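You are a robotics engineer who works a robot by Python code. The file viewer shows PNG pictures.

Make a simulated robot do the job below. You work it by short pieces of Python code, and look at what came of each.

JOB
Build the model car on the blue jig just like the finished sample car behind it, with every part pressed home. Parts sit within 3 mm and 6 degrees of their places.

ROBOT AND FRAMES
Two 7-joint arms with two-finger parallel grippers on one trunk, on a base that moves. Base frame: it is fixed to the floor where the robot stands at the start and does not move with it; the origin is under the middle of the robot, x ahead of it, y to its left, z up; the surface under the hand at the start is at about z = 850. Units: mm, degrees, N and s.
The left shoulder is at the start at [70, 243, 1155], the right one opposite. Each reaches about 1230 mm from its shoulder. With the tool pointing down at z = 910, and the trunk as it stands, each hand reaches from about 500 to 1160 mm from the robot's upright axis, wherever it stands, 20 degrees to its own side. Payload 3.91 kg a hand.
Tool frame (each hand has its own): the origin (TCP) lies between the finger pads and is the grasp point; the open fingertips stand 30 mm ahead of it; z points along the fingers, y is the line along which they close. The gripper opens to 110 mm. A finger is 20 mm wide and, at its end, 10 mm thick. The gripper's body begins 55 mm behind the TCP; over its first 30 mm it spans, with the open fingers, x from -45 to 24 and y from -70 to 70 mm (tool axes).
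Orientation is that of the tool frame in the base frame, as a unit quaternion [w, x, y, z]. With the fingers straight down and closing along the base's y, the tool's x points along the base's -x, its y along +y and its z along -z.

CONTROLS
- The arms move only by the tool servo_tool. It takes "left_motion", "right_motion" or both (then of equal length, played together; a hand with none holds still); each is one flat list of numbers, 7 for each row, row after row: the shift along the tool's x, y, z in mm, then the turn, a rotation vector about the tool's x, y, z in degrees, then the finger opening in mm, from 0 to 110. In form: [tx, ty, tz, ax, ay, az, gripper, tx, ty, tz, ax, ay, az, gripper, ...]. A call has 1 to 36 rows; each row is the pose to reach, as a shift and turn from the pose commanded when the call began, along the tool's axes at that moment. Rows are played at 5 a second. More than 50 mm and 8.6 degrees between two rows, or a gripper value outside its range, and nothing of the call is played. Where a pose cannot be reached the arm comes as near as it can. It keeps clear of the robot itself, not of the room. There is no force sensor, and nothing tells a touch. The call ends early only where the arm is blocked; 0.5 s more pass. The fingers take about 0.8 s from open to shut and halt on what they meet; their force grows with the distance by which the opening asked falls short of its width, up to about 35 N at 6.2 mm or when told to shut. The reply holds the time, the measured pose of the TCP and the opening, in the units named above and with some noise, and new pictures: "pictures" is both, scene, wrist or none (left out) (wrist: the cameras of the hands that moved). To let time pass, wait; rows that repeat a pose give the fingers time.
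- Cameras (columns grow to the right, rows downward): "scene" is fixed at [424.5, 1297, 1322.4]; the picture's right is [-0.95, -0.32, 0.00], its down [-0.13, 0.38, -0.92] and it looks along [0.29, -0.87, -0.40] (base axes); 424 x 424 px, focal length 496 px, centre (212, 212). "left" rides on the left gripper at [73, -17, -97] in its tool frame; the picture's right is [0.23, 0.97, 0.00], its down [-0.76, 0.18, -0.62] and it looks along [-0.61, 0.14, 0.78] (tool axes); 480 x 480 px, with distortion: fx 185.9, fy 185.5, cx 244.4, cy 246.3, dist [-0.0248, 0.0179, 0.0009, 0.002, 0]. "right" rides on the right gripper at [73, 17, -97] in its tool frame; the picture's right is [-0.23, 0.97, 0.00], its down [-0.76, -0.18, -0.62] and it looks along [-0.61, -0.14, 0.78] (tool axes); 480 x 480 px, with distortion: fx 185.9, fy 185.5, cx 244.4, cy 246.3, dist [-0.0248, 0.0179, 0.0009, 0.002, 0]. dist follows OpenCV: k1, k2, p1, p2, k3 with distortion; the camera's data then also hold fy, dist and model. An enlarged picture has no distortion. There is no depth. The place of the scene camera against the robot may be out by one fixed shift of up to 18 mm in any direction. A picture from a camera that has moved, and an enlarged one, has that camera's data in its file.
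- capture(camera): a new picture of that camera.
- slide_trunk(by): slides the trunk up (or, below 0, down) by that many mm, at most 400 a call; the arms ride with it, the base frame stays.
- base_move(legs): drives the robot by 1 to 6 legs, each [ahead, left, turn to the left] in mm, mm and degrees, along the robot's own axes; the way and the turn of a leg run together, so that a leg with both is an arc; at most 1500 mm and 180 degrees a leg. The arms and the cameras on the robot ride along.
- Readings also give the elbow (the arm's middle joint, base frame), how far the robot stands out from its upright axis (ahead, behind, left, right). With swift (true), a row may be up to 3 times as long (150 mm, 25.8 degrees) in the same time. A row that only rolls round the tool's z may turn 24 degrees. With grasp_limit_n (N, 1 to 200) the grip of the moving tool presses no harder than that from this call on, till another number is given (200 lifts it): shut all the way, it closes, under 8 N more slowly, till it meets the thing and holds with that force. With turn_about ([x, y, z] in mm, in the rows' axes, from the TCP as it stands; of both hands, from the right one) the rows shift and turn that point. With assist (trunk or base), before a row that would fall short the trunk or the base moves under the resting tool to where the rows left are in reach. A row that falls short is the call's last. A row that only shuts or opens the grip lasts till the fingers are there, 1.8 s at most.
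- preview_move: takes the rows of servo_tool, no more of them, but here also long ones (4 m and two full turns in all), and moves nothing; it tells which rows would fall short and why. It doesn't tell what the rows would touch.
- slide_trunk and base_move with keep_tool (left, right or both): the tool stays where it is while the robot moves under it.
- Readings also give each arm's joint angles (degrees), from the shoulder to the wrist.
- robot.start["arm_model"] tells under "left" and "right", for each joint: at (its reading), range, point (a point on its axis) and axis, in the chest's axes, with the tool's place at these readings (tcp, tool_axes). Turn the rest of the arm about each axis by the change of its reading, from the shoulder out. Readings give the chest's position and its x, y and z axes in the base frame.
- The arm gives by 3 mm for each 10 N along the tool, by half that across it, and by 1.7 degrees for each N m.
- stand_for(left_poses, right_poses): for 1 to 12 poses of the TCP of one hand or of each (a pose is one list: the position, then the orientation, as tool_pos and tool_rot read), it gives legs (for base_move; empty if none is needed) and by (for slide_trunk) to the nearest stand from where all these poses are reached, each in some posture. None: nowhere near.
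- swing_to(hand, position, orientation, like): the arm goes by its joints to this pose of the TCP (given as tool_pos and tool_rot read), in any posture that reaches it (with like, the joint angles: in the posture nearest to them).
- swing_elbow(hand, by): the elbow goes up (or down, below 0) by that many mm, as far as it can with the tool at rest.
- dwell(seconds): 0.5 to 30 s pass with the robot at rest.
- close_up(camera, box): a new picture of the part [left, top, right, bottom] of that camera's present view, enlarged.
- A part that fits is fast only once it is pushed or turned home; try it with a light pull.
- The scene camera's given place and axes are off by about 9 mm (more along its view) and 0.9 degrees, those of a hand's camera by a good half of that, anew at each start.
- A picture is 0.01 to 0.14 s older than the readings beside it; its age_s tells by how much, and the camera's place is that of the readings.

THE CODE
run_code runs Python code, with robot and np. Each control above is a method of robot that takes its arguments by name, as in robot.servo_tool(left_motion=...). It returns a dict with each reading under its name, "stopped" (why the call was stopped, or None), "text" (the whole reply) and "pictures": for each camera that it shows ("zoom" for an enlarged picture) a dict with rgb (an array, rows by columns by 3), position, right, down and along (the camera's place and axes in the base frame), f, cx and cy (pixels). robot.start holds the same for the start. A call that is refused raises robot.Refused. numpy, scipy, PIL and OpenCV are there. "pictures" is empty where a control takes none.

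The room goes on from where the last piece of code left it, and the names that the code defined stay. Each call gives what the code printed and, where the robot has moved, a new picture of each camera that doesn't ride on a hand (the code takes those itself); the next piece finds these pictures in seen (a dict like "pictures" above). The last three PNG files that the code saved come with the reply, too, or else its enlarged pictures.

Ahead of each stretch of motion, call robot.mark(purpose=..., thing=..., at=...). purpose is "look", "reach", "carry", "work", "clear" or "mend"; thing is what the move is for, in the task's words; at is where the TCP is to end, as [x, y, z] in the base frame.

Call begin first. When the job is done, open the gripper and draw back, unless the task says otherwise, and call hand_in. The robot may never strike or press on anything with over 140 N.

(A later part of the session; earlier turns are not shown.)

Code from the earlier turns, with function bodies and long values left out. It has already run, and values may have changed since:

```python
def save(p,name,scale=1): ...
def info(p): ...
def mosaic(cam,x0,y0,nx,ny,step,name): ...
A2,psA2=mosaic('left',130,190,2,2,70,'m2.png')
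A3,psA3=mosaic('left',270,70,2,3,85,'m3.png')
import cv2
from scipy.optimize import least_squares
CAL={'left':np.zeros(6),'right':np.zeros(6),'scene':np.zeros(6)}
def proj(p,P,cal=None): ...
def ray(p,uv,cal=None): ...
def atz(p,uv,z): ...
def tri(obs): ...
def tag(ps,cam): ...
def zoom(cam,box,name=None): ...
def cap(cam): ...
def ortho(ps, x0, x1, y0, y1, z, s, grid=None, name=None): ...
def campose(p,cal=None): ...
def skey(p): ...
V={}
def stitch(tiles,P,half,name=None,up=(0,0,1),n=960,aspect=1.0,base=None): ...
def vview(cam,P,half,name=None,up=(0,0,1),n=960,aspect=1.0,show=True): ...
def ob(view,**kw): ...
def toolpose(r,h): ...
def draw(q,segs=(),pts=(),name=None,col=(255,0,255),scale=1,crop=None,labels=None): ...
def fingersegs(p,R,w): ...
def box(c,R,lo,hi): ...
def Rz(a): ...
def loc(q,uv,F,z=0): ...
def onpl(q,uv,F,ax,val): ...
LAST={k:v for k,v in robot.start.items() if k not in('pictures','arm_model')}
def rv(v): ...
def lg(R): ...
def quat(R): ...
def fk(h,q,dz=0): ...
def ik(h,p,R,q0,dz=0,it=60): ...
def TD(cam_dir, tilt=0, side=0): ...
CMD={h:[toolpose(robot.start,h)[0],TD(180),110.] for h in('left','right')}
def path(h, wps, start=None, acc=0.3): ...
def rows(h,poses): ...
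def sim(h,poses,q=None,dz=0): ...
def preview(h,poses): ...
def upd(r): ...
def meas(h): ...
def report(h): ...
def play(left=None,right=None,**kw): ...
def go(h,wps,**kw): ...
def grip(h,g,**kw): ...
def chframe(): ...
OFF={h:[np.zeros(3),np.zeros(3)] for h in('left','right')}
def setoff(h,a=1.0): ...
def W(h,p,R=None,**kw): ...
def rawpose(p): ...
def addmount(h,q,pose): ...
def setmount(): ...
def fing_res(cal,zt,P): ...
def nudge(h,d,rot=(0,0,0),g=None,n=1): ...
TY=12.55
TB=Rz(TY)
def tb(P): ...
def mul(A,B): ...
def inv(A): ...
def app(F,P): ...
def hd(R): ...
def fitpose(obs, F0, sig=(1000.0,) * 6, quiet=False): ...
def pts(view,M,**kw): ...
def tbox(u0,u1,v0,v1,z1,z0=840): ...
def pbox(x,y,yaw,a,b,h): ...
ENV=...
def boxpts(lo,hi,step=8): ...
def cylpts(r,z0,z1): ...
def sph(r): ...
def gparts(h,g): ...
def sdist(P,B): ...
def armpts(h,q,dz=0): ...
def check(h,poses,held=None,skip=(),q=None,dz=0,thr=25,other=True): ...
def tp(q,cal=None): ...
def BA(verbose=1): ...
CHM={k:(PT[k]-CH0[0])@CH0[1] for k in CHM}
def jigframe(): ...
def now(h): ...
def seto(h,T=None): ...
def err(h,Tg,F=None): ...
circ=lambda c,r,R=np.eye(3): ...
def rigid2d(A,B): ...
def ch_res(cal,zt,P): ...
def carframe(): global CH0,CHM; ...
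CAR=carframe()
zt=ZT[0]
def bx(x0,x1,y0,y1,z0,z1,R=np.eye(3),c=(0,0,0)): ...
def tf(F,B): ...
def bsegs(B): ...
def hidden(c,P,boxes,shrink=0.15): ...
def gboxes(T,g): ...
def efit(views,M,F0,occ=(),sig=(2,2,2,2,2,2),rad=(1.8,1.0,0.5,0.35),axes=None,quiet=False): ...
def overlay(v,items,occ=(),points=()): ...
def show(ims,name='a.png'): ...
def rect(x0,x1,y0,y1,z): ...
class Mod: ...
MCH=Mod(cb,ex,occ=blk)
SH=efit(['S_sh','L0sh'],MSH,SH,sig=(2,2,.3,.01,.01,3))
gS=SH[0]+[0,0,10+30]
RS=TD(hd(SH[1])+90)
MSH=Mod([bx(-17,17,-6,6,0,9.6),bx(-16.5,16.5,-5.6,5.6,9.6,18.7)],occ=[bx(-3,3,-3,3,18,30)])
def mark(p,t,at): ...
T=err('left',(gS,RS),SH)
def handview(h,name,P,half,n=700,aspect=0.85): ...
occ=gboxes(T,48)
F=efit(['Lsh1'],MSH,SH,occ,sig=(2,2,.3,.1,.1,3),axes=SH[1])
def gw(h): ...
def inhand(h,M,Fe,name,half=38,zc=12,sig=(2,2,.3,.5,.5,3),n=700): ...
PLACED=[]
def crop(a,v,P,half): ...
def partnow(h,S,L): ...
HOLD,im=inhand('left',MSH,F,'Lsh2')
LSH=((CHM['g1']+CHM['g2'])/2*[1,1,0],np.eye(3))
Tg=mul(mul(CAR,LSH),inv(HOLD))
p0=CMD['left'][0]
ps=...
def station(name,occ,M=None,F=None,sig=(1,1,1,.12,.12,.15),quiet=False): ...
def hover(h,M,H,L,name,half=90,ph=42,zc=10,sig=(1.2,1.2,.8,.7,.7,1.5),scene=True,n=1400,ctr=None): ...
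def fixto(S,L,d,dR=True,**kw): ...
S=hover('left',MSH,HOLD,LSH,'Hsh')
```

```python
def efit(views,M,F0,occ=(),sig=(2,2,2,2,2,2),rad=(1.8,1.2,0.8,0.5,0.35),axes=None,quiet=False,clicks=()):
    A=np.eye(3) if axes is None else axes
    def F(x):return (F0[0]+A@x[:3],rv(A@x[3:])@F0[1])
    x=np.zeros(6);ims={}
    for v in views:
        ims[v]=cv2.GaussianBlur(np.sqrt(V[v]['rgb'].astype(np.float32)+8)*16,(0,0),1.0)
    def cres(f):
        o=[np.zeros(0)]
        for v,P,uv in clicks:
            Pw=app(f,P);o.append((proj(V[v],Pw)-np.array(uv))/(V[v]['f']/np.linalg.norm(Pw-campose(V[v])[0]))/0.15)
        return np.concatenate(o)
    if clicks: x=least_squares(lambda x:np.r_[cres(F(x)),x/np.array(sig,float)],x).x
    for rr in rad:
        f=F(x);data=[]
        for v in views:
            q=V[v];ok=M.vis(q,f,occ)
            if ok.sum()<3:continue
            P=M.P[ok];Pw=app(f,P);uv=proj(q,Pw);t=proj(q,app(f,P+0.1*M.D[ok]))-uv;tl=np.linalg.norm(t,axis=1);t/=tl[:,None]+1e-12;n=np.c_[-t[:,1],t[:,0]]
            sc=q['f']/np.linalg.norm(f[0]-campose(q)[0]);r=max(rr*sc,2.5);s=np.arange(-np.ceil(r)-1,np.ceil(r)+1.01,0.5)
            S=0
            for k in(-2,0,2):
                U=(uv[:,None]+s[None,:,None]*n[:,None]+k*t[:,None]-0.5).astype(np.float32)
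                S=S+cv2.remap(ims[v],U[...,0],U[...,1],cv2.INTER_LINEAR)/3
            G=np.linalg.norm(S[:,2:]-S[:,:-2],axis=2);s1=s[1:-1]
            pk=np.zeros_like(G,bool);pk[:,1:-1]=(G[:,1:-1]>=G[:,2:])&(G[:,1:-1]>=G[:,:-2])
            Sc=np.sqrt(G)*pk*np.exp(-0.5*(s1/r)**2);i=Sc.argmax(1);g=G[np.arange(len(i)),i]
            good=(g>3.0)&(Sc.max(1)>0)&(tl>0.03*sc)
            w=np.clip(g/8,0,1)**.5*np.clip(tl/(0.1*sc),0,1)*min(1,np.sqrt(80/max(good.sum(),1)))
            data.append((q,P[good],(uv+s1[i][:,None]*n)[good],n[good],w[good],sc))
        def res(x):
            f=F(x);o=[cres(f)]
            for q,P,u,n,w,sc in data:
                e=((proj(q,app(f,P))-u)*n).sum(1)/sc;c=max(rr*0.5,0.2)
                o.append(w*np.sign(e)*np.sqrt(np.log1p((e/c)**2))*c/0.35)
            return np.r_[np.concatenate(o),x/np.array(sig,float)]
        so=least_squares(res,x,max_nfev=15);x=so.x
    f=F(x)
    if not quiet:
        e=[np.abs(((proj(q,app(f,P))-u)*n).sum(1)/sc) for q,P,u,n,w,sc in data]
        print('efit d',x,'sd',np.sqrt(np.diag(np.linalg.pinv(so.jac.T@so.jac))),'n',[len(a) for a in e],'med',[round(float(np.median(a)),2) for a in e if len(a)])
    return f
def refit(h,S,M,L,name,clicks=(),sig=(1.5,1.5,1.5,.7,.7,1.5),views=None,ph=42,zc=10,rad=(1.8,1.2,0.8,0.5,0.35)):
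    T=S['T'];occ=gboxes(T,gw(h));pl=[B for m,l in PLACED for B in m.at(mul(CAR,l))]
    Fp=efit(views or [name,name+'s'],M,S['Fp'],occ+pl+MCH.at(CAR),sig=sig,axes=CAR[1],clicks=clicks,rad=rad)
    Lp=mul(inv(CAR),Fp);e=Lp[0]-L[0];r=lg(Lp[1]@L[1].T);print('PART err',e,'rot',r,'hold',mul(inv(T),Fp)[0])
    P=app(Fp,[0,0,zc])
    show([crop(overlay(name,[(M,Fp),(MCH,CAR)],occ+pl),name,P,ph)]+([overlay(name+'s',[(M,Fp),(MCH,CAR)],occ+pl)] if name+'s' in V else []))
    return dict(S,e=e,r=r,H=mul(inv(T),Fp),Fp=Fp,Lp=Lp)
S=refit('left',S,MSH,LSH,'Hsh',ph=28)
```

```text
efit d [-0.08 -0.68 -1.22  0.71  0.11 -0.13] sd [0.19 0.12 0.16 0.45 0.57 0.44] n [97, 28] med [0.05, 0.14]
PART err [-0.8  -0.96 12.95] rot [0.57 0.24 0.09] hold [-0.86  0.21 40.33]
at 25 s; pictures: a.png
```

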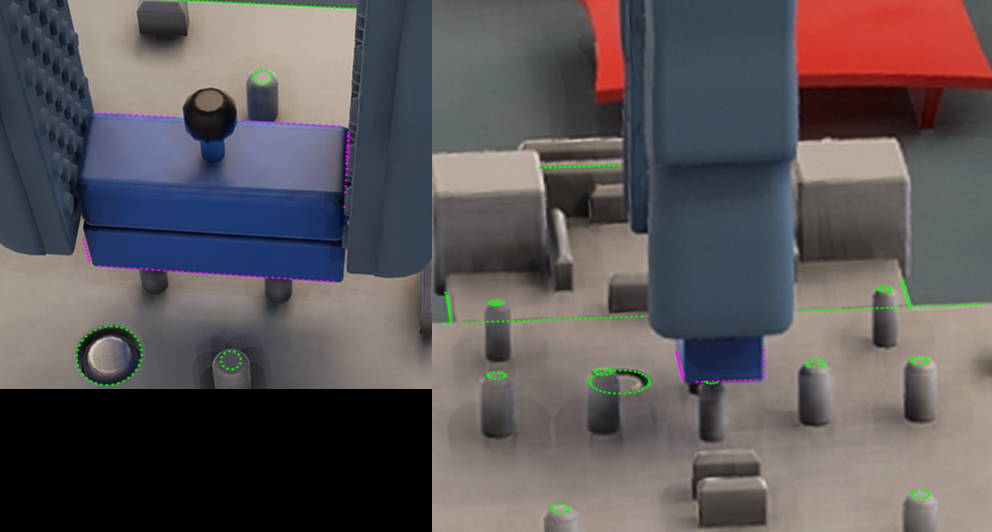

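```python
def yawonly(S,L):
    r=lg(S['Lp'][1]@L[1].T);return (L[0],rv([r[0],r[1],0])@L[1])
def where(h,S,L):
    T=now(h);Tr=meas(h);c=CMD[h]
    o=[]
    for t in(T,Tr):o.append(mul(inv(CAR),mul(t,S['H']))[0]-L[0])
    give=(T[0]-c[0]-(S['T'][0]-S['c'][0]))@CAR[1]
    print('  part by camera pose',o[0],'by reading',o[1],'give',give);return (o[0]+o[1])/2
def press(h,S,L,thing,ax=(0,0,1),over=4.5,pull=2.5,v=4,keep_tilt=True,tol=2.0,first=2.0):
    ax=np.array(ax,float);L2=yawonly(S,L) if keep_tilt else L;s0=S['e']@ax
    w=[fixto(S,L2,ax*(s0-first),v=v,r=1),fixto(S,L2,-ax*over,v=v)]
    mark('work',thing,w[-1]['p']+CAR[1]@ax*over+OFF[h][0])
    go(h,w);e=where(h,S,L)
    if e@ax<tol and pull:
        play(**{h:nudge(h,CAR[1]@ax*(over+pull),n=2)});where(h,S,L)
    return e
def seated(h,S,M,L,name,**kw):
    return hover(h,M,S['H'],L,name,**kw)
press('left',S,LSH,'gear lever block')
S2=seated('left',S,MSH,LSH,'Psh',ph=30)
```

```text
left t 26.1 pos [550.8 305.7 943. ] d [-1.73 -1.81  7.05] drot [-0.23 -0.17  0.02] grip 32.8 q [55.8, 65.6, -53.7, 134.2, 82.7, -102.6, -103.9] elb [289.0, 724.6, 1035.2]
  part by camera pose [ 0.46  0.34 -0.15] by reading [1.3  0.85 1.39] give [0.32 0.16 4.36]
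left t 27.0 pos [549.6 306.4 944.3] d [-2.93 -1.11  1.35] drot [-0.04  0.19  0.14] grip 32.8 q [56.0, 65.6, -53.6, 134.1, 83.1, -103.0, -103.8] elb [289.0, 723.2, 1033.8]
  part by camera pose [0.25 0.23 2.54] by reading [ 0.17 -0.4   2.69] give [0.23 0.18 0.04]
efit d [ 0.17  0.3   0.34 -0.02 -0.03  0.05] sd [0.09 0.07 0.14 0.1  0.09 0.07] n [744] med [0.07]
efit d [-0.01 -0.24 -0.57  0.8   0.05 -0.01] sd [0.18 0.12 0.17 0.45 0.58 0.45] n [91, 31] med [0.07, 0.09]
PART err in car frame [ 0.07 -0.33  1.62] rot [1.46 0.31 0.11] | off [-2.74 -1.04  0.85] hold [-1.1  0.2 40.9]
at 27 s; pictures: scene, a.png
```

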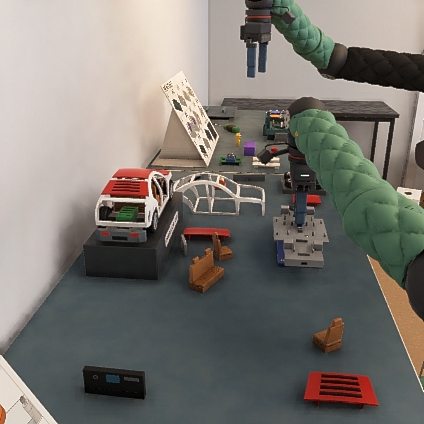

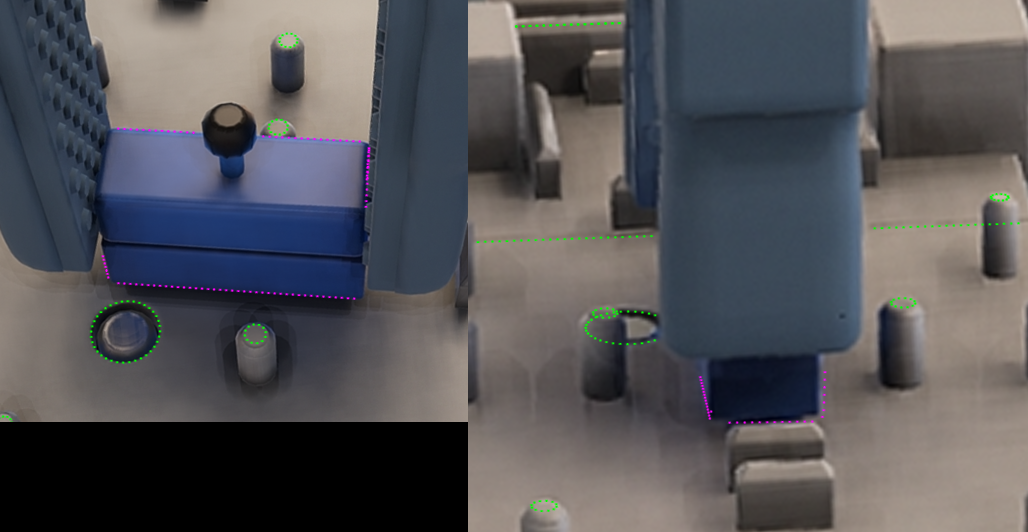

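```python
play(left=nudge('left',[0,0,-2.5-8],n=3));where('left',S,LSH)
S2=seated('left',S,MSH,LSH,'Psh',ph=22,sig=(1,1,1,.3,.3,1))
```

```text
left t 27.8 pos [551.  306.5 942.5] d [-1.53 -1.01 10.05] drot [-0.14  0.07  0.02] grip 32.8 q [55.7, 65.6, -53.7, 134.0, 82.8, -102.6, -104.1] elb [286.7, 722.2, 1034.5]
  part by camera pose [ 0.53 -0.92  0.75] by reading [0.46 1.06 0.89] give [ 0.37 -1.05  8.75]
efit d [ 0.05 -0.48  0.25 -0.02 -0.08 -0.03] sd [0.09 0.08 0.14 0.1  0.09 0.07] n [734] med [0.07]
efit d [ 0.07  0.5   0.8  -0.03  0.03  0.09] sd [0.13 0.1  0.13 0.26 0.28 0.32] n [93, 17] med [0.01, 0.07]
PART err in car frame [0.56 0.07 1.28] rot [0.75 0.12 0.19] | off [-3.09 -1.41  9.64] hold [-0.36  0.27 39.53]
at 28 s; pictures: scene, a.png
```

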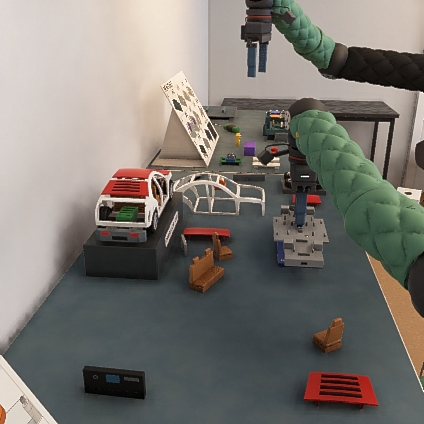

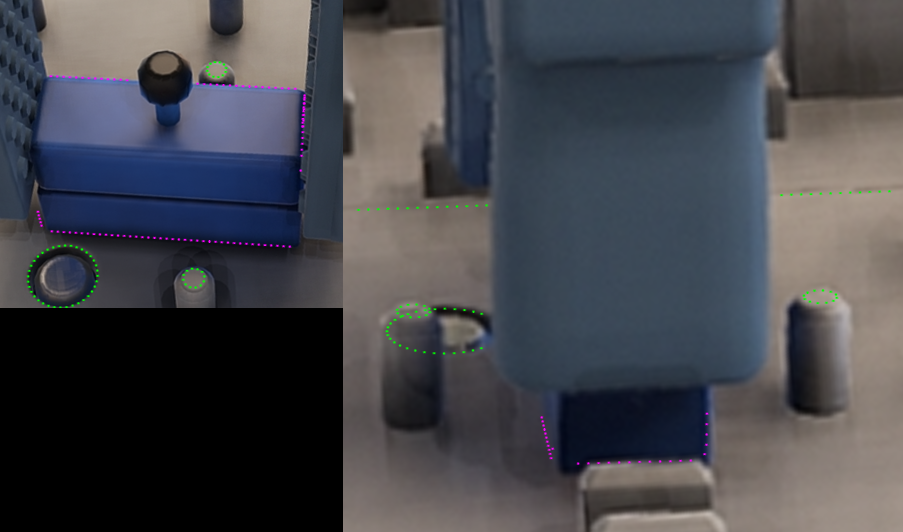

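```python
play(left=nudge('left',[0,0,8+2.8],n=3));where('left',S,LSH)
S3=seated('left',S,MSH,LSH,'Psh2',ph=22,sig=(1,1,1,.3,.3,1))
show([V['Pshs']['rgb'],V['Psh2s']['rgb']],'b.png')
print(proj(V['Pshs'],app(CAR,[[3.86,6,0],[3.86,-6,0]])),proj(V['Psh2s'],app(CAR,[[3.86,6,0],[3.86,-6,0]])))
```

```text
left t 28.8 pos [550.4 306.  945.2] d [-2.13 -1.51  1.95] drot [-0.16  0.18  0.03] grip 32.8 q [56.0, 65.7, -53.5, 134.3, 83.1, -102.9, -103.8] elb [288.7, 724.8, 1036.0]
  part by camera pose [-0.12 -0.38  2.64] by reading [0.81 0.29 3.59] give [-0.27 -0.51 -0.15]
efit d [ 0.15  0.08 -0.14 -0.01 -0.09 -0.04] sd [0.09 0.08 0.14 0.1  0.09 0.07] n [744] med [0.07]
efit d [ 0.02 -0.51 -0.91  0.28 -0.02 -0.03] sd [0.13 0.11 0.15 0.28 0.28 0.37] n [97, 29] med [0.08, 0.14]
PART err in car frame [-0.24 -0.96  1.84] rot [1.05 0.11 0.08] | off [-3.26 -0.7   1.12] hold [-1.37  0.24 41.24]
[[209.95 483.41]
 [363.72 477.76]] [[216.02 501.98]
 [369.6  496.37]]
at 29 s; pictures: scene, a.png, b.png
```

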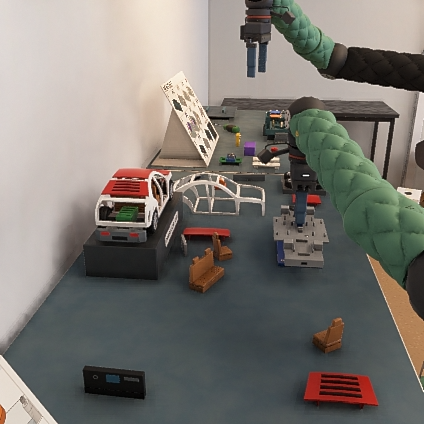

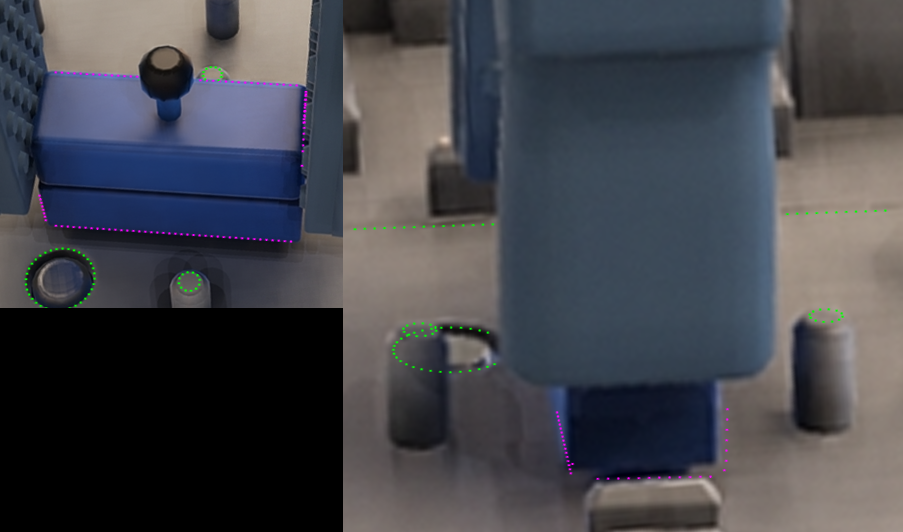

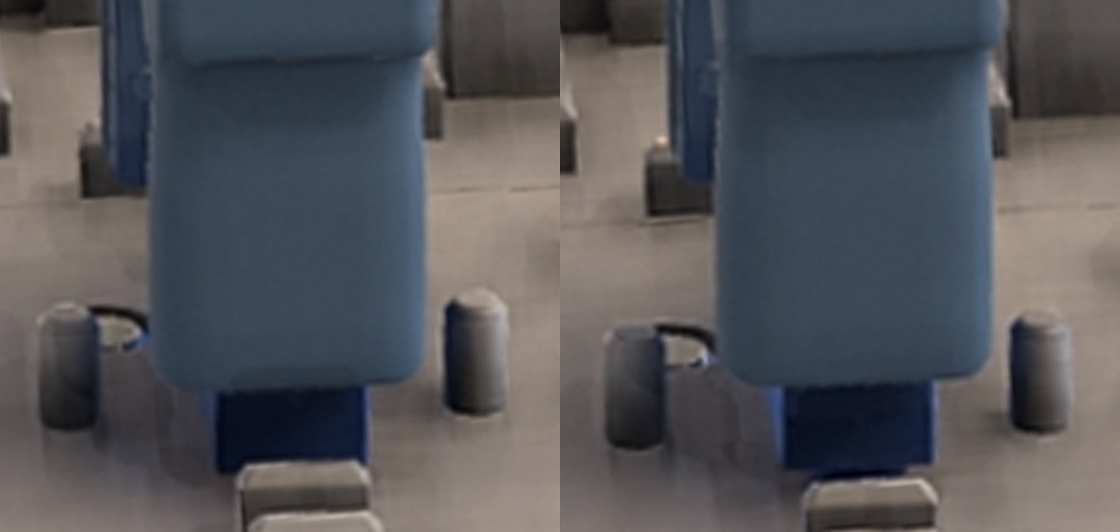

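```python
Pv=app(CAR,[8,0,6])
def sv(name,P,half,n=500,aspect=1.0):
    return vview('scene',P,half,name,n=n,aspect=aspect,show=False)
a=sv('t0',Pv,14)['rgb']
play(left=nudge('left',CAR[1]@[-0.2,0.4,0]+[0,0,-2.8-12.5],n=4));where('left',S,LSH)
b=sv('t1',Pv,14)['rgb']
c=stitch(V['Pshs']['tiles'],Pv,14,n=500)['rgb']
show([a,b,c]);print(proj(V['t1'],app(CAR,[[3.86,6,0],[3.86,-6,0]])))
```

```text
left t 29.8 pos [550.5 306.8 942.6] d [-2.38 -0.99 14.65] drot [-0.14  0.07  0.02] grip 32.8 q [55.5, 65.6, -53.6, 133.9, 82.7, -102.6, -104.2] elb [288.2, 725.1, 1033.3]
  part by camera pose [-0.25  1.07  0.57] by reading [0.06 0.64 0.99] give [-0.13  0.51 13.07]
[[149.92 381.55]
 [363.58 373.69]]
at 30 s; pictures: scene, a.png
```

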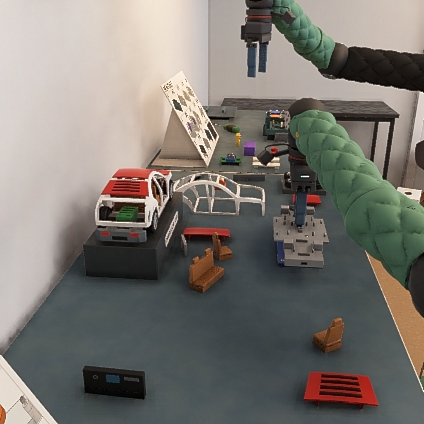

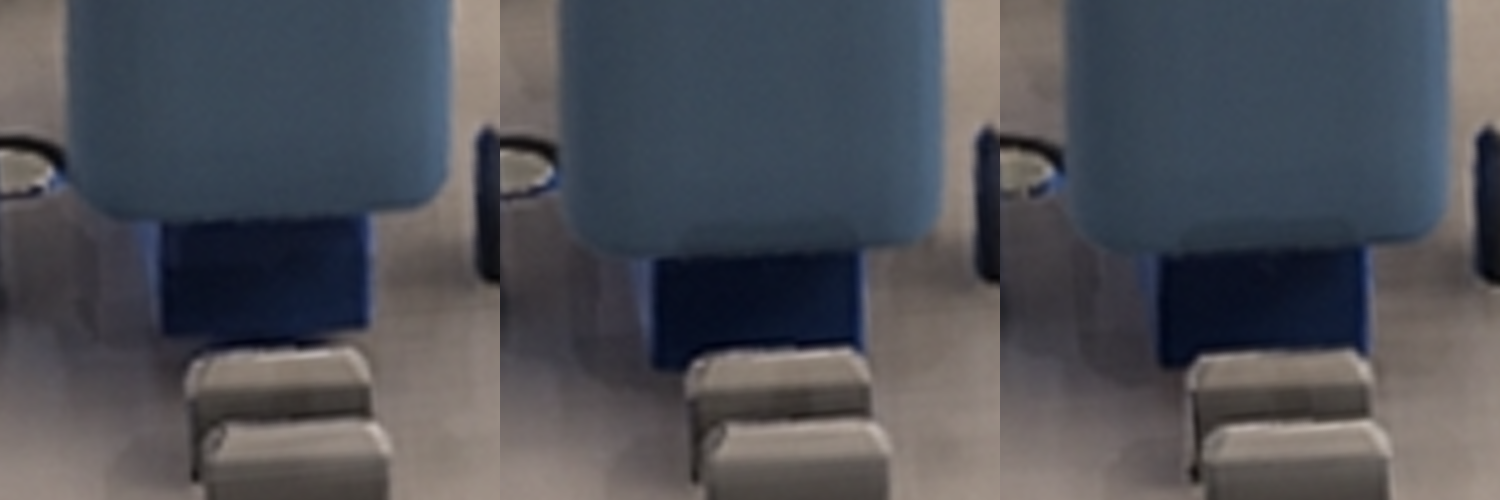

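```python
play(left=nudge('left',[0,0,14.2],n=4));where('left',S,LSH)
c=sv('t2',Pv,14)['rgb'];show([b,c])
```

```text
left t 30.9 pos [551.1 305.4 943.1] d [-1.78 -2.39  0.95] drot [-0.18  0.41  0.25] grip 33.1 q [55.8, 65.5, -53.5, 134.0, 83.2, -103.1, -103.9] elb [292.4, 722.5, 1034.9]
  part by camera pose [1.12 1.18 0.41] by reading [1.53 0.68 1.5 ] give [ 1.23  0.86 -1.29]
at 31 s; pictures: scene, a.png
```

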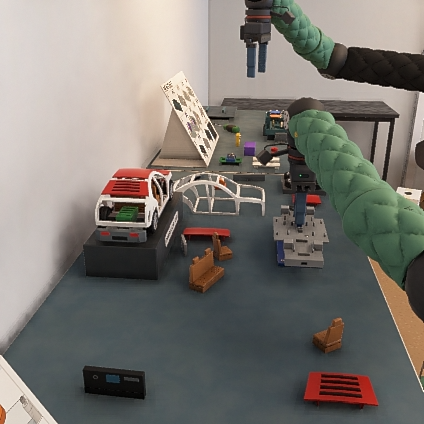

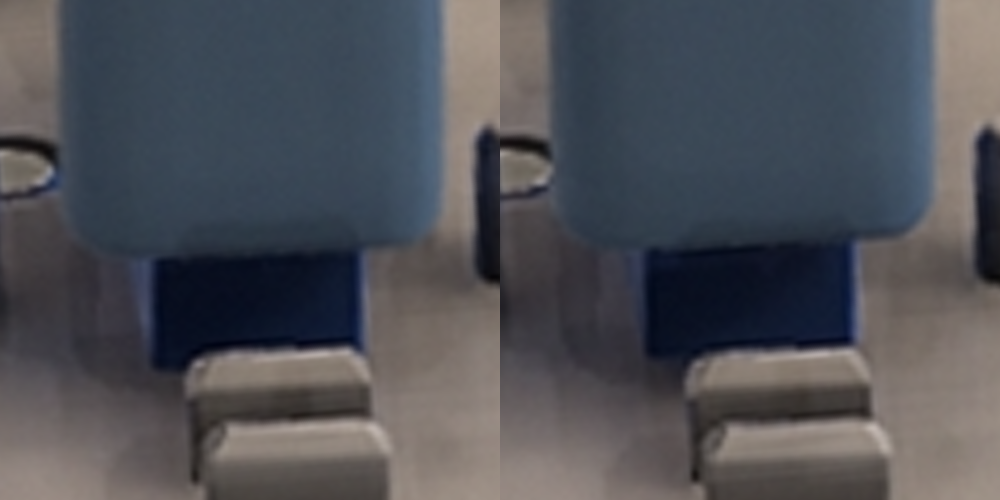

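```python
mark('mend','gear lever block',app(CAR,[20.9,0,53]))
p0,R0c,g0=CMD['left']
ps=path('left',[dict(p=p0+[0,0,13],v=8)])
pe=ps[-1][0]
u=np.linspace(0,1,13)[1:];ang=180*(u-np.sin(2*np.pi*u)/(2*np.pi)*0.5)
ps+=[(pe,R0c@rv([0,0,-a_]),0) for a_ in ang]
print(np.diff(ang).max(),preview('left',ps))
play(left=ps)
Hf=(S['H'][0],S['H'][1]@Rz(180))
S=hover('left',MSH,Hf,LSH,'Hsh',ph=30,sig=(1,1,1,.3,.3,1))
```

```text
22.161972439135297 every row is in reach
left t 34.2 pos [550.1 306.7 956.7] d [-2.78 -1.09  1.55] drot [-0.14  0.07  0.25] grip 33.1 q [55.8, 64.9, -51.0, 134.2, 84.6, -105.0, 76.5] elb [295.0, 721.5, 1029.1]
efit d [-0.38 -0.31  0.24  0.01 -0.01  0.02] sd [0.09 0.07 0.15 0.1  0.09 0.06] n [652] med [0.07]
efit d [ 0.01  0.04  0.19  0.14 -0.02 -0.07] sd [0.13 0.09 0.13 0.27 0.28 0.32] n [96, 29] med [0.07, 0.15]
PART err in car frame [-0.19  1.9  15.21] rot [-0.84  0.52  0.14] | off [-2.7  -1.31  1.49] hold [-0.9   0.2  40.14]
at 34 s; pictures: scene, a.png
```

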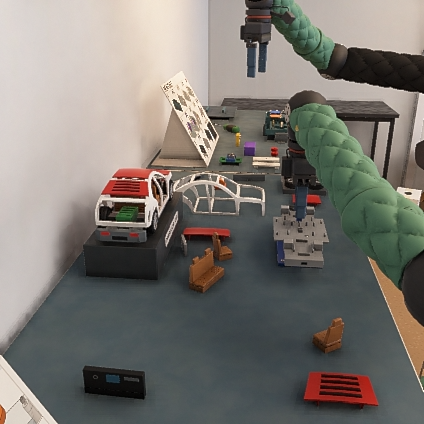

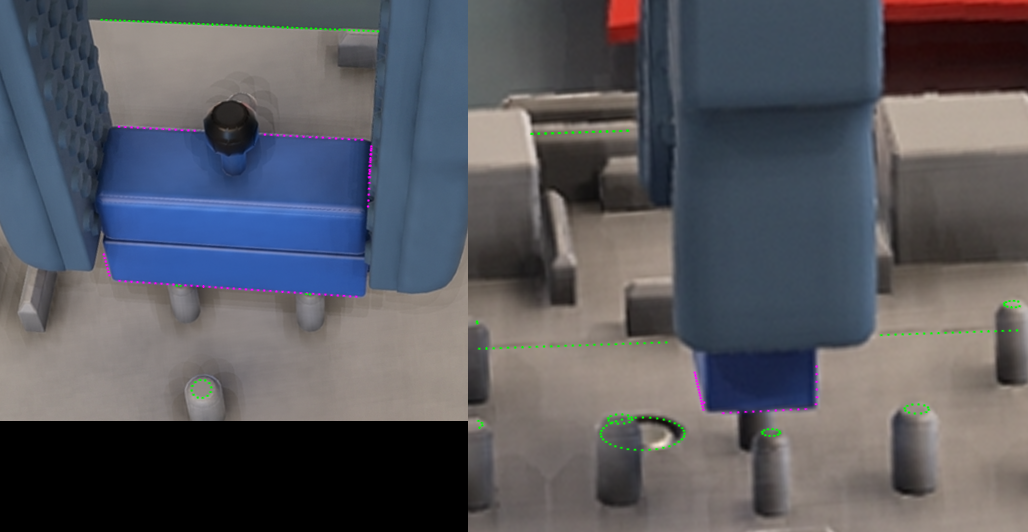

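```python
LSH=(np.array([20.86,-0.03,0.4]),np.eye(3));S['e']=S['Lp'][0]-LSH[0]
press('left',S,LSH,'gear lever block',over=7,pull=0,first=3.5)
b=sv('t1',Pv,14)['rgb']
play(left=nudge('left',[0,0,7+2.0],n=3));where('left',S,LSH)
c=sv('t2',Pv,14)['rgb'];show([b,c])
```

```text
left t 35.6 pos [548.3 305.6 941.6] d [-2.77 -1.59  8.26] drot [-0.46 -0.2   0.17] grip 33.1 q [54.3, 65.2, -51.6, 134.3, 82.8, -103.5, 76.0] elb [287.5, 720.8, 1024.2]
  part by camera pose [-0.85 -0.83 -0.09] by reading [ 0.59  0.12 -0.22] give [-1.06 -1.03  6.91]
left t 36.7 pos [549.4 305.4 944.5] d [-1.67 -1.79  2.16] drot [-0.04  0.19  0.17] grip 33.1 q [54.6, 65.1, -51.5, 134.3, 83.3, -104.1, 76.2] elb [292.2, 721.6, 1027.2]
  part by camera pose [-1.11  0.07  1.64] by reading [0.68 0.95 2.68] give [-1.16  0.11 -0.36]
at 37 s; pictures: scene, a.png
```

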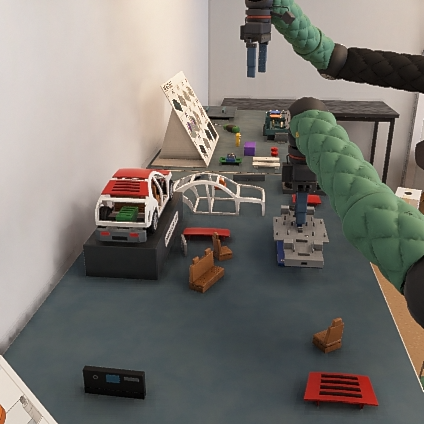

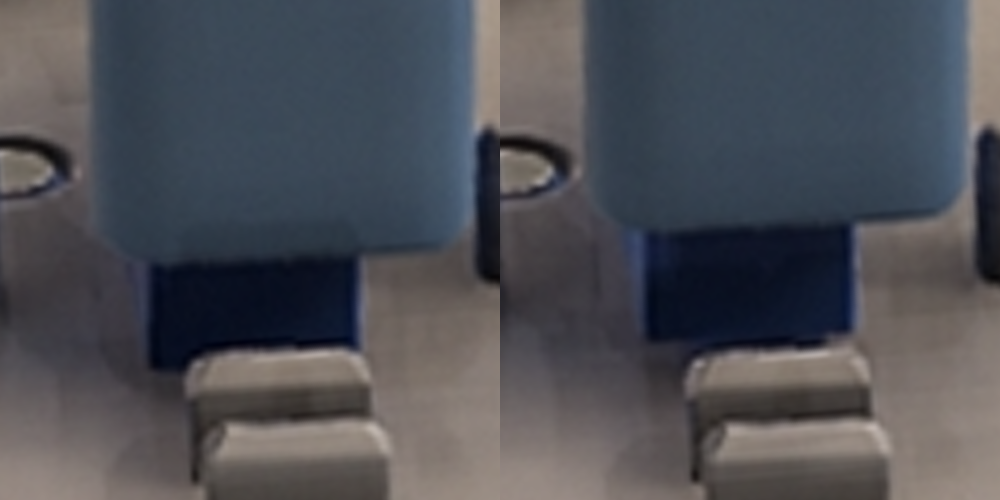

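```python
mark('work','gear lever block',app(CAR,[20.9,0,40.5]))
play(left=nudge('left',[0,0,-2.0-7],n=3)+nudge('left',[0,0,-2.0-7])+nudge('left',[0,0,-2.0-2]))
PLACED.append((MSH,LSH))
sv('Sbe',[700,520,873],55,n=800,aspect=0.9);sv('Sse1',[700,410,875],42,n=600,aspect=1.1);sv('Sse2',[447,648,875],42,n=600,aspect=1.1)
stitch(V['L0mid']['tiles'],[700,520,873],55,'L0be',n=700,aspect=0.9);stitch(V['L0mid']['tiles'],[700,410,875],42,'L0se1',n=600,aspect=1.1)
stitch(V['L0l']['tiles']+psA3,[447,648,875],42,'L0se2',n=600,aspect=1.1)
show([V['Sbe']['rgb'],V['L0be']['rgb']],'a.png');show([V['Sse1']['rgb'],V['L0se1']['rgb']],'b.png');show([V['Sse2']['rgb'],V['L0se2']['rgb']],'c.png')
```

```text
left t 37.9 pos [549.1 306.3 942. ] d [-1.97 -0.89  3.66] drot [-0.37  0.04  0.28] grip 33.1 q [54.3, 65.2, -51.4, 134.2, 83.2, -103.6, 75.9] elb [288.0, 723.0, 1023.5]
at 38 s; pictures: scene, a.png, b.png, c.png
```

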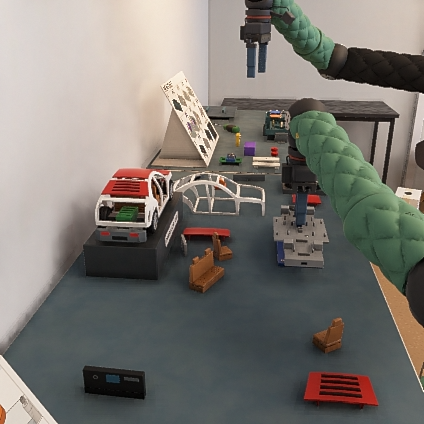

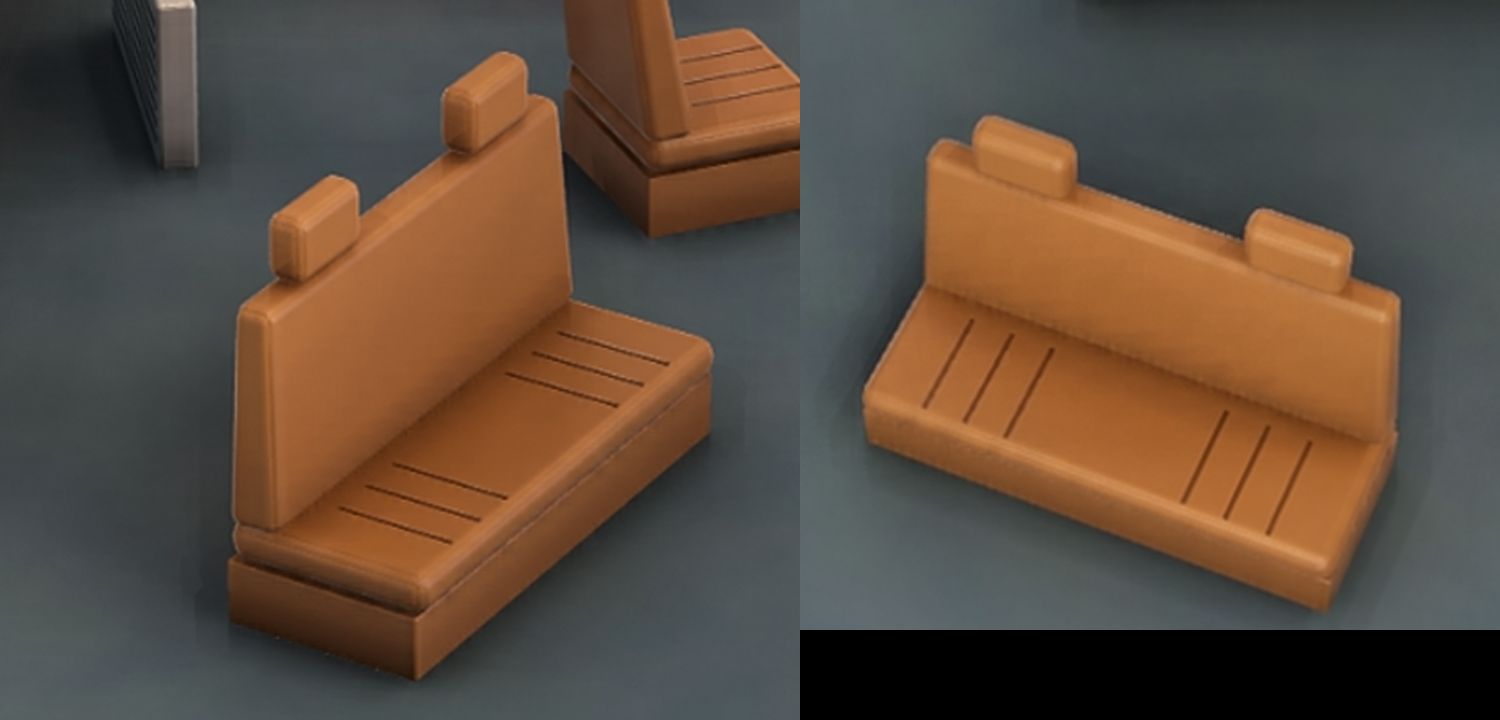

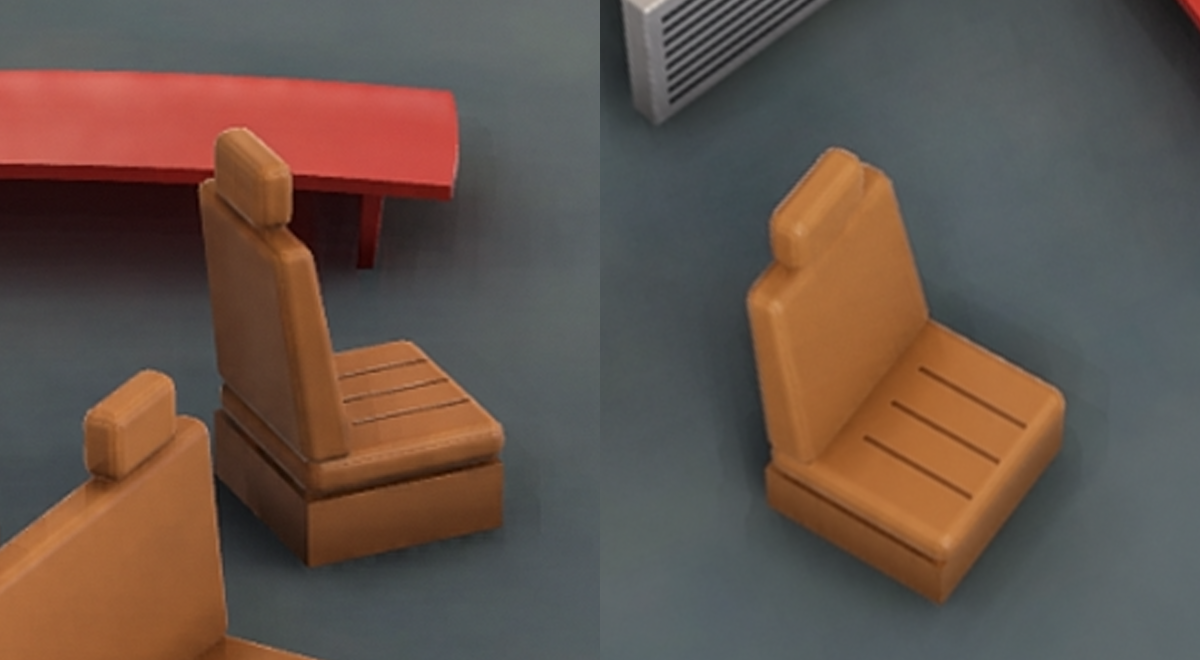

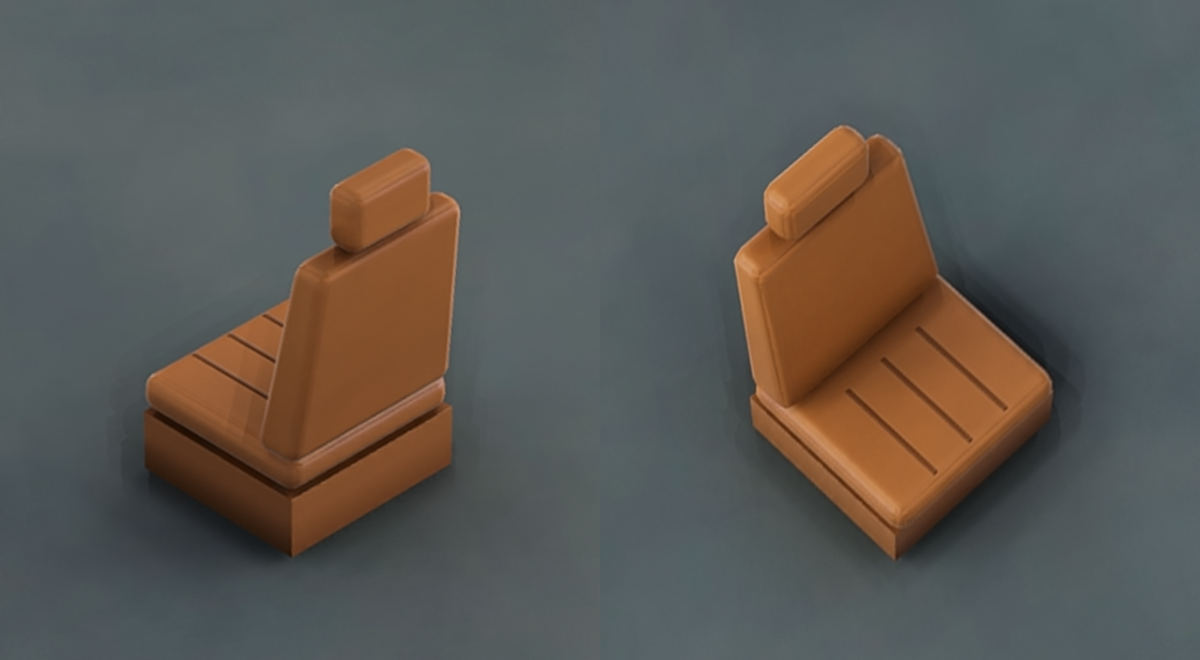

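```python
def boxfit(obs,F0,d0,fix=()):
    # obs: (view, signs (sx,sy,zfrac), uv): fits x,y,yaw and the half sizes / height
    def un(x):return (F0[0]+[x[0],x[1],0],Rz(x[2])@F0[1]),x[3:]
    def res(x):
        F,d=un(x);return np.r_[np.concatenate([proj(V[v],app(F,np.array(s)*d))-uv for v,s,uv in obs]),(d-d0)*[10 if i in fix else 0.01 for i in range(3)]]
    s=least_squares(res,np.r_[0,0,0,d0]);F,d=un(s.x);print(F[0],'yaw %.2f'%hd(F[1]),'size',d*[2,2,1],'res',np.round(np.linalg.norm(s.fun[:-3].reshape(-1,2),axis=1),1));return F,d
BE,d=boxfit([('Sbe',(-1,-1,0),(229,622)),('Sbe',(1,-1,0),(417,681)),('Sbe',(1,1,0),(710,433)),('Sbe',(-1,-1,1),(228,560)),('Sbe',(1,-1,1),(416,618)),('Sbe',(1,1,1),(711,373)),('L0be',(1,-1,0),(70,442)),('L0be',(1,1,0),(528,613))],(np.array([700,520,zt]),Rz(170)),np.array([15,40,10.]))
print([onpl(V['Sbe'],u,BE,1,-d[1]+0.6) for u in[(236,520),(277,528),(240,308),(272,320),(425,590)]],[onpl(V['Sbe'],u,BE,0,-d[0]+5.5) for u in[(302,225),(358,187),(555,103),(527,63),(303,282)]])
SE1,d=boxfit([('Sse1',(-1,1,0),(215,473)),('Sse1',(-1,-1,0),(309,566)),('Sse1',(1,-1,0),(502,524)),('Sse1',(-1,-1,1),(309,503)),('Sse1',(1,-1,1),(503,461)),('Sse1',(-1,1,1),(214,411)),('L0se1',(-1,-1,0),(166,503)),('L0se1',(1,-1,0),(342,603)),('L0se1',(-1,-1,1),(166,467))],(np.array([700,410,zt]),Rz(225)),np.array([15,15,10.]))
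SE2,d=boxfit([('Sse2',(1,1,0),(146,468)),('Sse2',(-1,1,0),(292,556)),('Sse2',(-1,-1,0),(452,463)),('Sse2',(1,1,1),(144,413)),('Sse2',(-1,1,1),(292,499)),('Sse2',(-1,-1,1),(453,405)),('L0se2',(-1,-1,1),(151,396)),('L0se2',(1,-1,0),(296,560)),('L0se2',(-1,-1,0),(154,426))],(np.array([450,645,zt]),Rz(-45)),np.array([15,15,10.]))
print([onpl(V['Sse2'],u,SE2,1,d[1]-0.6) for u in[(262,441),(298,458),(299,268),(320,283),(148,380)]],[onpl(V['Sse2'],u,SE2,0,-d[0]) for u in[(354,202),(429,160),(459,203),(354,252)]])
```

```text
[688.4  521.36 850.39] yaw 167.98 size [29.69 79.67  9.16] res [3.8 2.7 4.5 0.8 1.6 1.3 4.5 3.4]
[array([-13.99, -39.24,  15.31]), array([ -7.46, -39.24,  16.05]), array([-12.92, -39.24,  47.91]), array([ -7.93, -39.24,  47.53]), array([ 15.71, -39.24,  13.62])] [array([ -9.35, -29.49,  56.88]), array([ -9.35, -15.5 ,  56.36]), array([-9.35, 36.55, 46.63]), array([-9.35, 28.72, 56.16]), array([ -9.35, -29.35,  48.29])]
[691.33 410.42 850.39] yaw -137.37 size [29.99 31.09  9.53] res [1.5 2.4 2.9 0.5 0.5 1.  0.3 1.1 2.7]
[447.36 645.57 850.39] yaw -42.31 size [29.72 32.31  9.42] res [2.4 1.7 5.  0.8 1.  0.8 1.5 3.7 3.2]
[array([-8.37, 15.55, 15.9 ]), array([-15.42,  15.55,  16.59]), array([-15.62,  15.55,  48.33]), array([-19.6 ,  15.55,  47.79]), array([14.43, 15.55, 14.94])] [array([-14.86,   4.2 ,  53.33]), array([-14.86, -10.5 ,  53.34]), array([-14.86, -16.7 ,  43.38]), array([-14.86,   4.14,  45.13])]
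at 38 s; pictures: none, as the robot has not moved
```

```python
sv('Srad',[785,415,865],35,n=560);stitch(V['L0mid']['tiles'],[785,415,865],40,'L0rad',n=640,aspect=0.87)
show([V['Srad']['rgb'],V['L0rad']['rgb']],'a.png')
q=stitch(V['L0mid']['tiles']+V['L0fm']['tiles']+psA2,TB@[910,205,940],150,'L0sam',n=1400,aspect=0.3);save(q,'b.png')
```

```text
at 38 s; pictures: a.png, b.png
```

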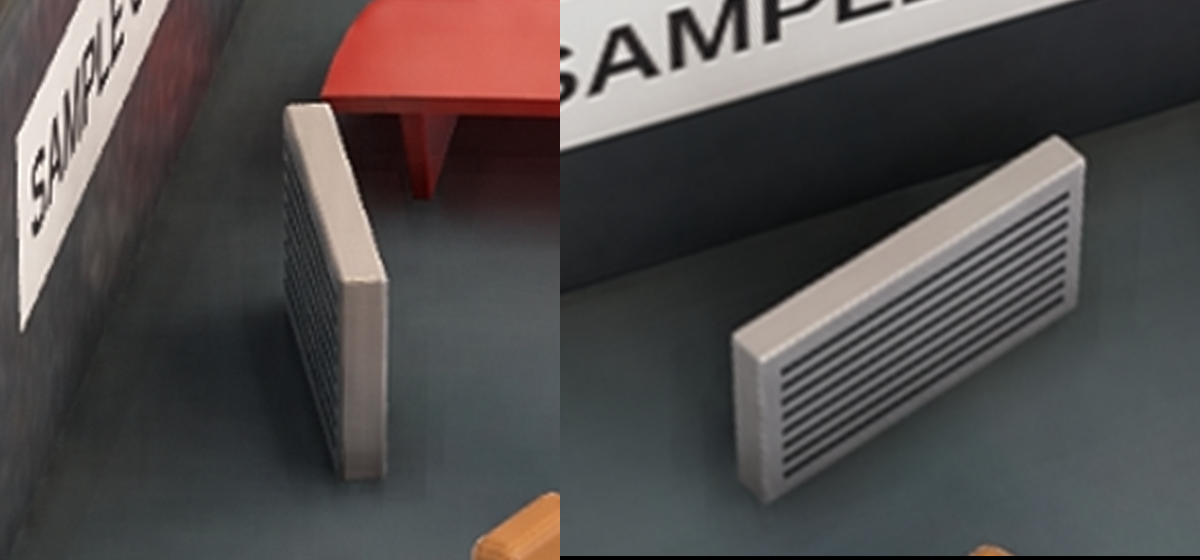

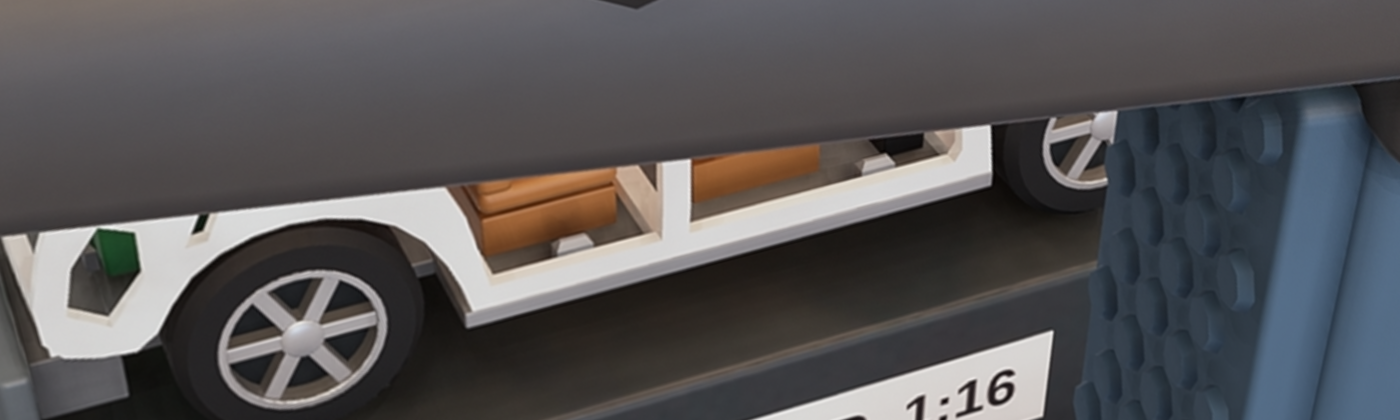

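```python
RAD,d=boxfit([('Srad',(-1,-1,1),(341,281)),('Srad',(1,-1,1),(388,280)),('Srad',(-1,-1,0),(340,479)),('Srad',(1,-1,0),(385,477)),('Srad',(-1,1,1),(284,105)),('Srad',(1,1,1),(331,103)),
 ('L0rad',(-1,-1,1),(172,337)),('L0rad',(1,-1,1),(200,361)),('L0rad',(-1,1,1),(498,134)),('L0rad',(1,1,1),(527,158)),('L0rad',(1,-1,0),(207,504)),('L0rad',(1,1,0),(517,309))],(np.array([785,415,zt]),Rz(215)),np.array([3,26,28.]))
MRAD=Mod([bx(-d[0],d[0],-d[1],d[1],0,d[2])]);dR=d
ENV['rad']=tf(RAD,bx(-3,3,-26,26,0,28));ENV['bench']=tf(BE,bx(-15,15,-40,40,0,57));ENV['seat1']=tf(SE1,bx(-15,15,-16,16,0,57));ENV['seat2']=tf(SE2,bx(-15,15,-16,16,0,57))
ENV['shift']=tf(CAR,bx(4,38,-6,6,0,31))
def tipT(F,tip,cam_dir,tilt=0,side=0):
    R=F[1]@TD(cam_dir,tilt,side);return (app(F,tip)-30*R[:,2],R)
LRAD=(np.array([109.3,0,0.4]),Rz(180))
p0,R0c,_=CMD['left']
for tilt in(12,18,24):
    G=tipT(RAD,[-3,0,16],0,tilt)
    ps=path('left',[dict(p=p0+[0,0,60],r=35,g=42),W('left',G[0]-110*G[1][:,2],G[1],g=66),W('left',G[0],v=25)],start=(p0,R0c,42))
    q=check('left',ps,skip=('rad','shift','chassis','chplate','jigb'),thr=30)
    Tg=mul(mul(CAR,LRAD),mul(inv(RAD),G))
    ps2=path('left',[dict(p=ps[-1][0]+[-25,-8,100],r=45),W('left',Tg[0]+[0,0,70],Tg[1],r=35),W('left',Tg[0],v=18)],start=(ps[-1][0],ps[-1][1],52))
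    check('left',ps2,app(mul(inv(G),RAD),MRAD.pts()),skip=('rad',),q=q,thr=30)
```

```text
[778.68 412.14 850.39] yaw -150.33 size [ 5.7  51.64 26.96] res [0.3 1.8 1.2 2.3 2.  0.7 2.8 1.6 2.1 2.8 1.9 5.4]
left 15 rows; ik err 0.1 q end [ 57.  58. -54. 105.  64. -96.  68.] {'fing-table': (13.0, 14), 'fing-ped': (7.1, 14), 'fing-sample': (28.0, 14), 'palm-sample': (12.4, 14), 'wrist-sample': (29.6, 14), 'fing-hood': (8.2, 14)}
left 23 rows; ik err 0.2 q end [ 57.  59. -54. 132.  84. -94. -11.] {'fing-table': (22.0, 0), 'held-table': (8.0, 0), 'fing-ped': (11.5, 0), 'held-ped': (24.4, 0), 'palm-sample': (14.8, 0), 'fing-hood': (15.6, 0), 'held-hood': (27.3, 0), 'fing-chassis': (0.3, 22), 'held-chassis': (-13.6, 22)}
left 14 rows; ik err 0.1 q end [ 56.  59. -55. 108.  58. -94.  70.] {'fing-table': (12.0, 13), 'fing-ped': (7.3, 13), 'palm-sample': (22.0, 13), 'fing-hood': (8.1, 13)}
left 23 rows; ik err 0.2 q end [ 55.  62. -53. 132.  86. -86. -13.] {'fing-table': (21.0, 0), 'held-table': (8.0, 0), 'fing-ped': (11.7, 0), 'held-ped': (24.4, 0), 'palm-sample': (24.3, 0), 'fing-hood': (15.4, 0), 'held-hood': (27.3, 0), 'fing-chassis': (-0.7, 22), 'held-chassis': (-13.6, 22)}
left 14 rows; ik err 0.1 q end [ 55.  60. -56. 111.  52. -92.  72.] {'fing-table': (11.0, 13), 'fing-ped': (7.7, 13), 'fing-seat1': (28.8, 13), 'palm-seat1': (26.9, 13), 'fing-hood': (7.8, 12)}
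left 23 rows; ik err 0.2 q end [ 54.  65. -53. 133.  88. -79. -16.] {'fing-table': (20.0, 0), 'held-table': (8.0, 0), 'fing-ped': (12.1, 0), 'held-ped': (24.4, 0), 'fing-hood': (15.4, 0), 'held-hood': (27.3, 0), 'fing-chassis': (-1.7, 22), 'held-chassis': (-13.6, 22)}
at 38 s; pictures: none, as the robot has not moved
```

```python
hubR=onpl(V['L0sam'],(300,338),(np.zeros(3),TB),0,894);hubF=onpl(V['L0sam'],(1105,125),(np.zeros(3),TB),0,894);print(hubR,hubF)
print(tb(tri([(V['L0sam'],(1105,125)),(V['R0b'],(296,450))])[0]),tb(tri([(V['L0sam'],(300,338)),(V['S0mid'],(368,249))])[0]))
SAM=(TB@[952,hubR[1]-94,hubR[2]-5.2],Rz(TY-90))
key=dict(benchF=(-23,-40,3),benchB=(-52,-40,10),seatF=(28,-40,3),seatB=(-2,-40,10),steer=(28,24,29),knob=(21,0,27),eng=(82,-10,25),hoodR=(60,-50,45),hoodF=(110,-50,40),roofF=(15,-40,80),roofR=(-40,-40,80),hatchR=(-95,-45,55))
for cd in(192,210):
  for tilt in(20,30,40):
    for back,side in((0,0),(0,-40),(0,40)):
      for g_ in(42,62):
        R=TD(cd,tilt);p=TB@[790,tb(RAD[0])[1]+side,1010];c=p+R@[84.5,-15.5,-100.6]
        P=app(SAM,list(key.values()));hid=hidden(c,P,gboxes((p,R),g_),0)
        if hid.sum()<4:print(cd,tilt,side,g_,c,[k for k,h_ in zip(key,hid) if h_])
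```

```text
[894.   296.83 947.74] [894.   115.05 947.4 ]
[897.17 112.99 945.05] [895.18 296.63 946.26]
192 30 0 62 [ 602.92  358.35 1054.87] ['seatF', 'steer', 'knob']
192 30 -40 62 [ 611.61  319.31 1054.87] ['eng', 'hoodR', 'hatchR']
192 30 40 42 [ 594.22  397.4  1054.87] ['benchF', 'roofR']
192 40 -40 42 [ 605.82  318.08 1032.75] ['benchB', 'hoodR']
192 40 -40 62 [ 605.82  318.08 1032.75] ['eng', 'hoodR', 'hatchR']
192 40 40 42 [ 588.44  396.17 1032.75] ['benchF', 'roofR']
210 20 40 42 [ 620.97  367.9  1075.63] ['benchB', 'roofF', 'roofR']
210 30 0 42 [ 621.29  324.02 1054.87] ['benchF', 'roofR']
210 30 0 62 [ 621.29  324.02 1054.87] ['benchF', 'seatB', 'roofF']
210 30 -40 62 [ 629.98  284.98 1054.87] ['seatF', 'steer', 'knob']
210 30 40 42 [ 612.6   363.07 1054.87] ['benchB', 'roofR']
210 30 40 62 [ 612.6   363.07 1054.87] ['benchB', 'roofR']
210 40 0 42 [ 616.16  321.07 1032.75] ['benchF', 'roofR']
210 40 0 62 [ 616.16  321.07 1032.75] ['benchF', 'seatB', 'roofF']
210 40 -40 62 [ 624.86  282.02 1032.75] ['seatF', 'steer', 'knob']
210 40 40 42 [ 607.47  360.11 1032.75] ['roofR']
210 40 40 62 [ 607.47  360.11 1032.75] ['benchB', 'roofR']
at 38 s; pictures: none, as the robot has not moved
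```

```python
G=tipT(RAD,[-3,0,16],0,15)
mark('clear','gear lever block',CMD['left'][0]);grip('left',42)
mark('reach','radiator',G[0])
p0=CMD['left'][0];pv=TB@[790,tb(RAD[0])[1]+5,1010]
ps=path('left',[dict(p=p0+[0,0,55],r=30),W('left',pv,TD(210,30))])
check('left',ps,skip=('chassis','chplate','jigb'))
play(left=ps)
q=vview('left',app(SAM,[-5,0,35]),160,'Lsam',n=1600,aspect=0.45)
sv('Ssh',app(CAR,[20,0,10]),30,n=400);save(V['Ssh'],'b.png')
```

```text
left t 39.0 pos [549.1 304.9 939.5] d [-1.97 -2.29  1.16] drot [0.06 0.32 0.17] grip 41.8 q [54.3, 65.0, -51.7, 134.3, 82.8, -104.0, 76.1] elb [290.6, 720.9, 1019.9]
left 10 rows; ik err 0.1 q end [  60.   64.  -52.  121.   54. -100.   75.] {'fing-shift': (3.5, 0)}
left t 41.4 pos [ 720.   404.  1011.7] d [-1.69 -1.57  1.7 ] drot [-0.18 -0.16 -0.06] grip 41.8 q [64.1, 65.2, -55.6, 122.3, 55.8, -99.0, 77.3] elb [307.9, 718.3, 1057.7]
at 41 s; pictures: scene, Lsam.png, b.png
```

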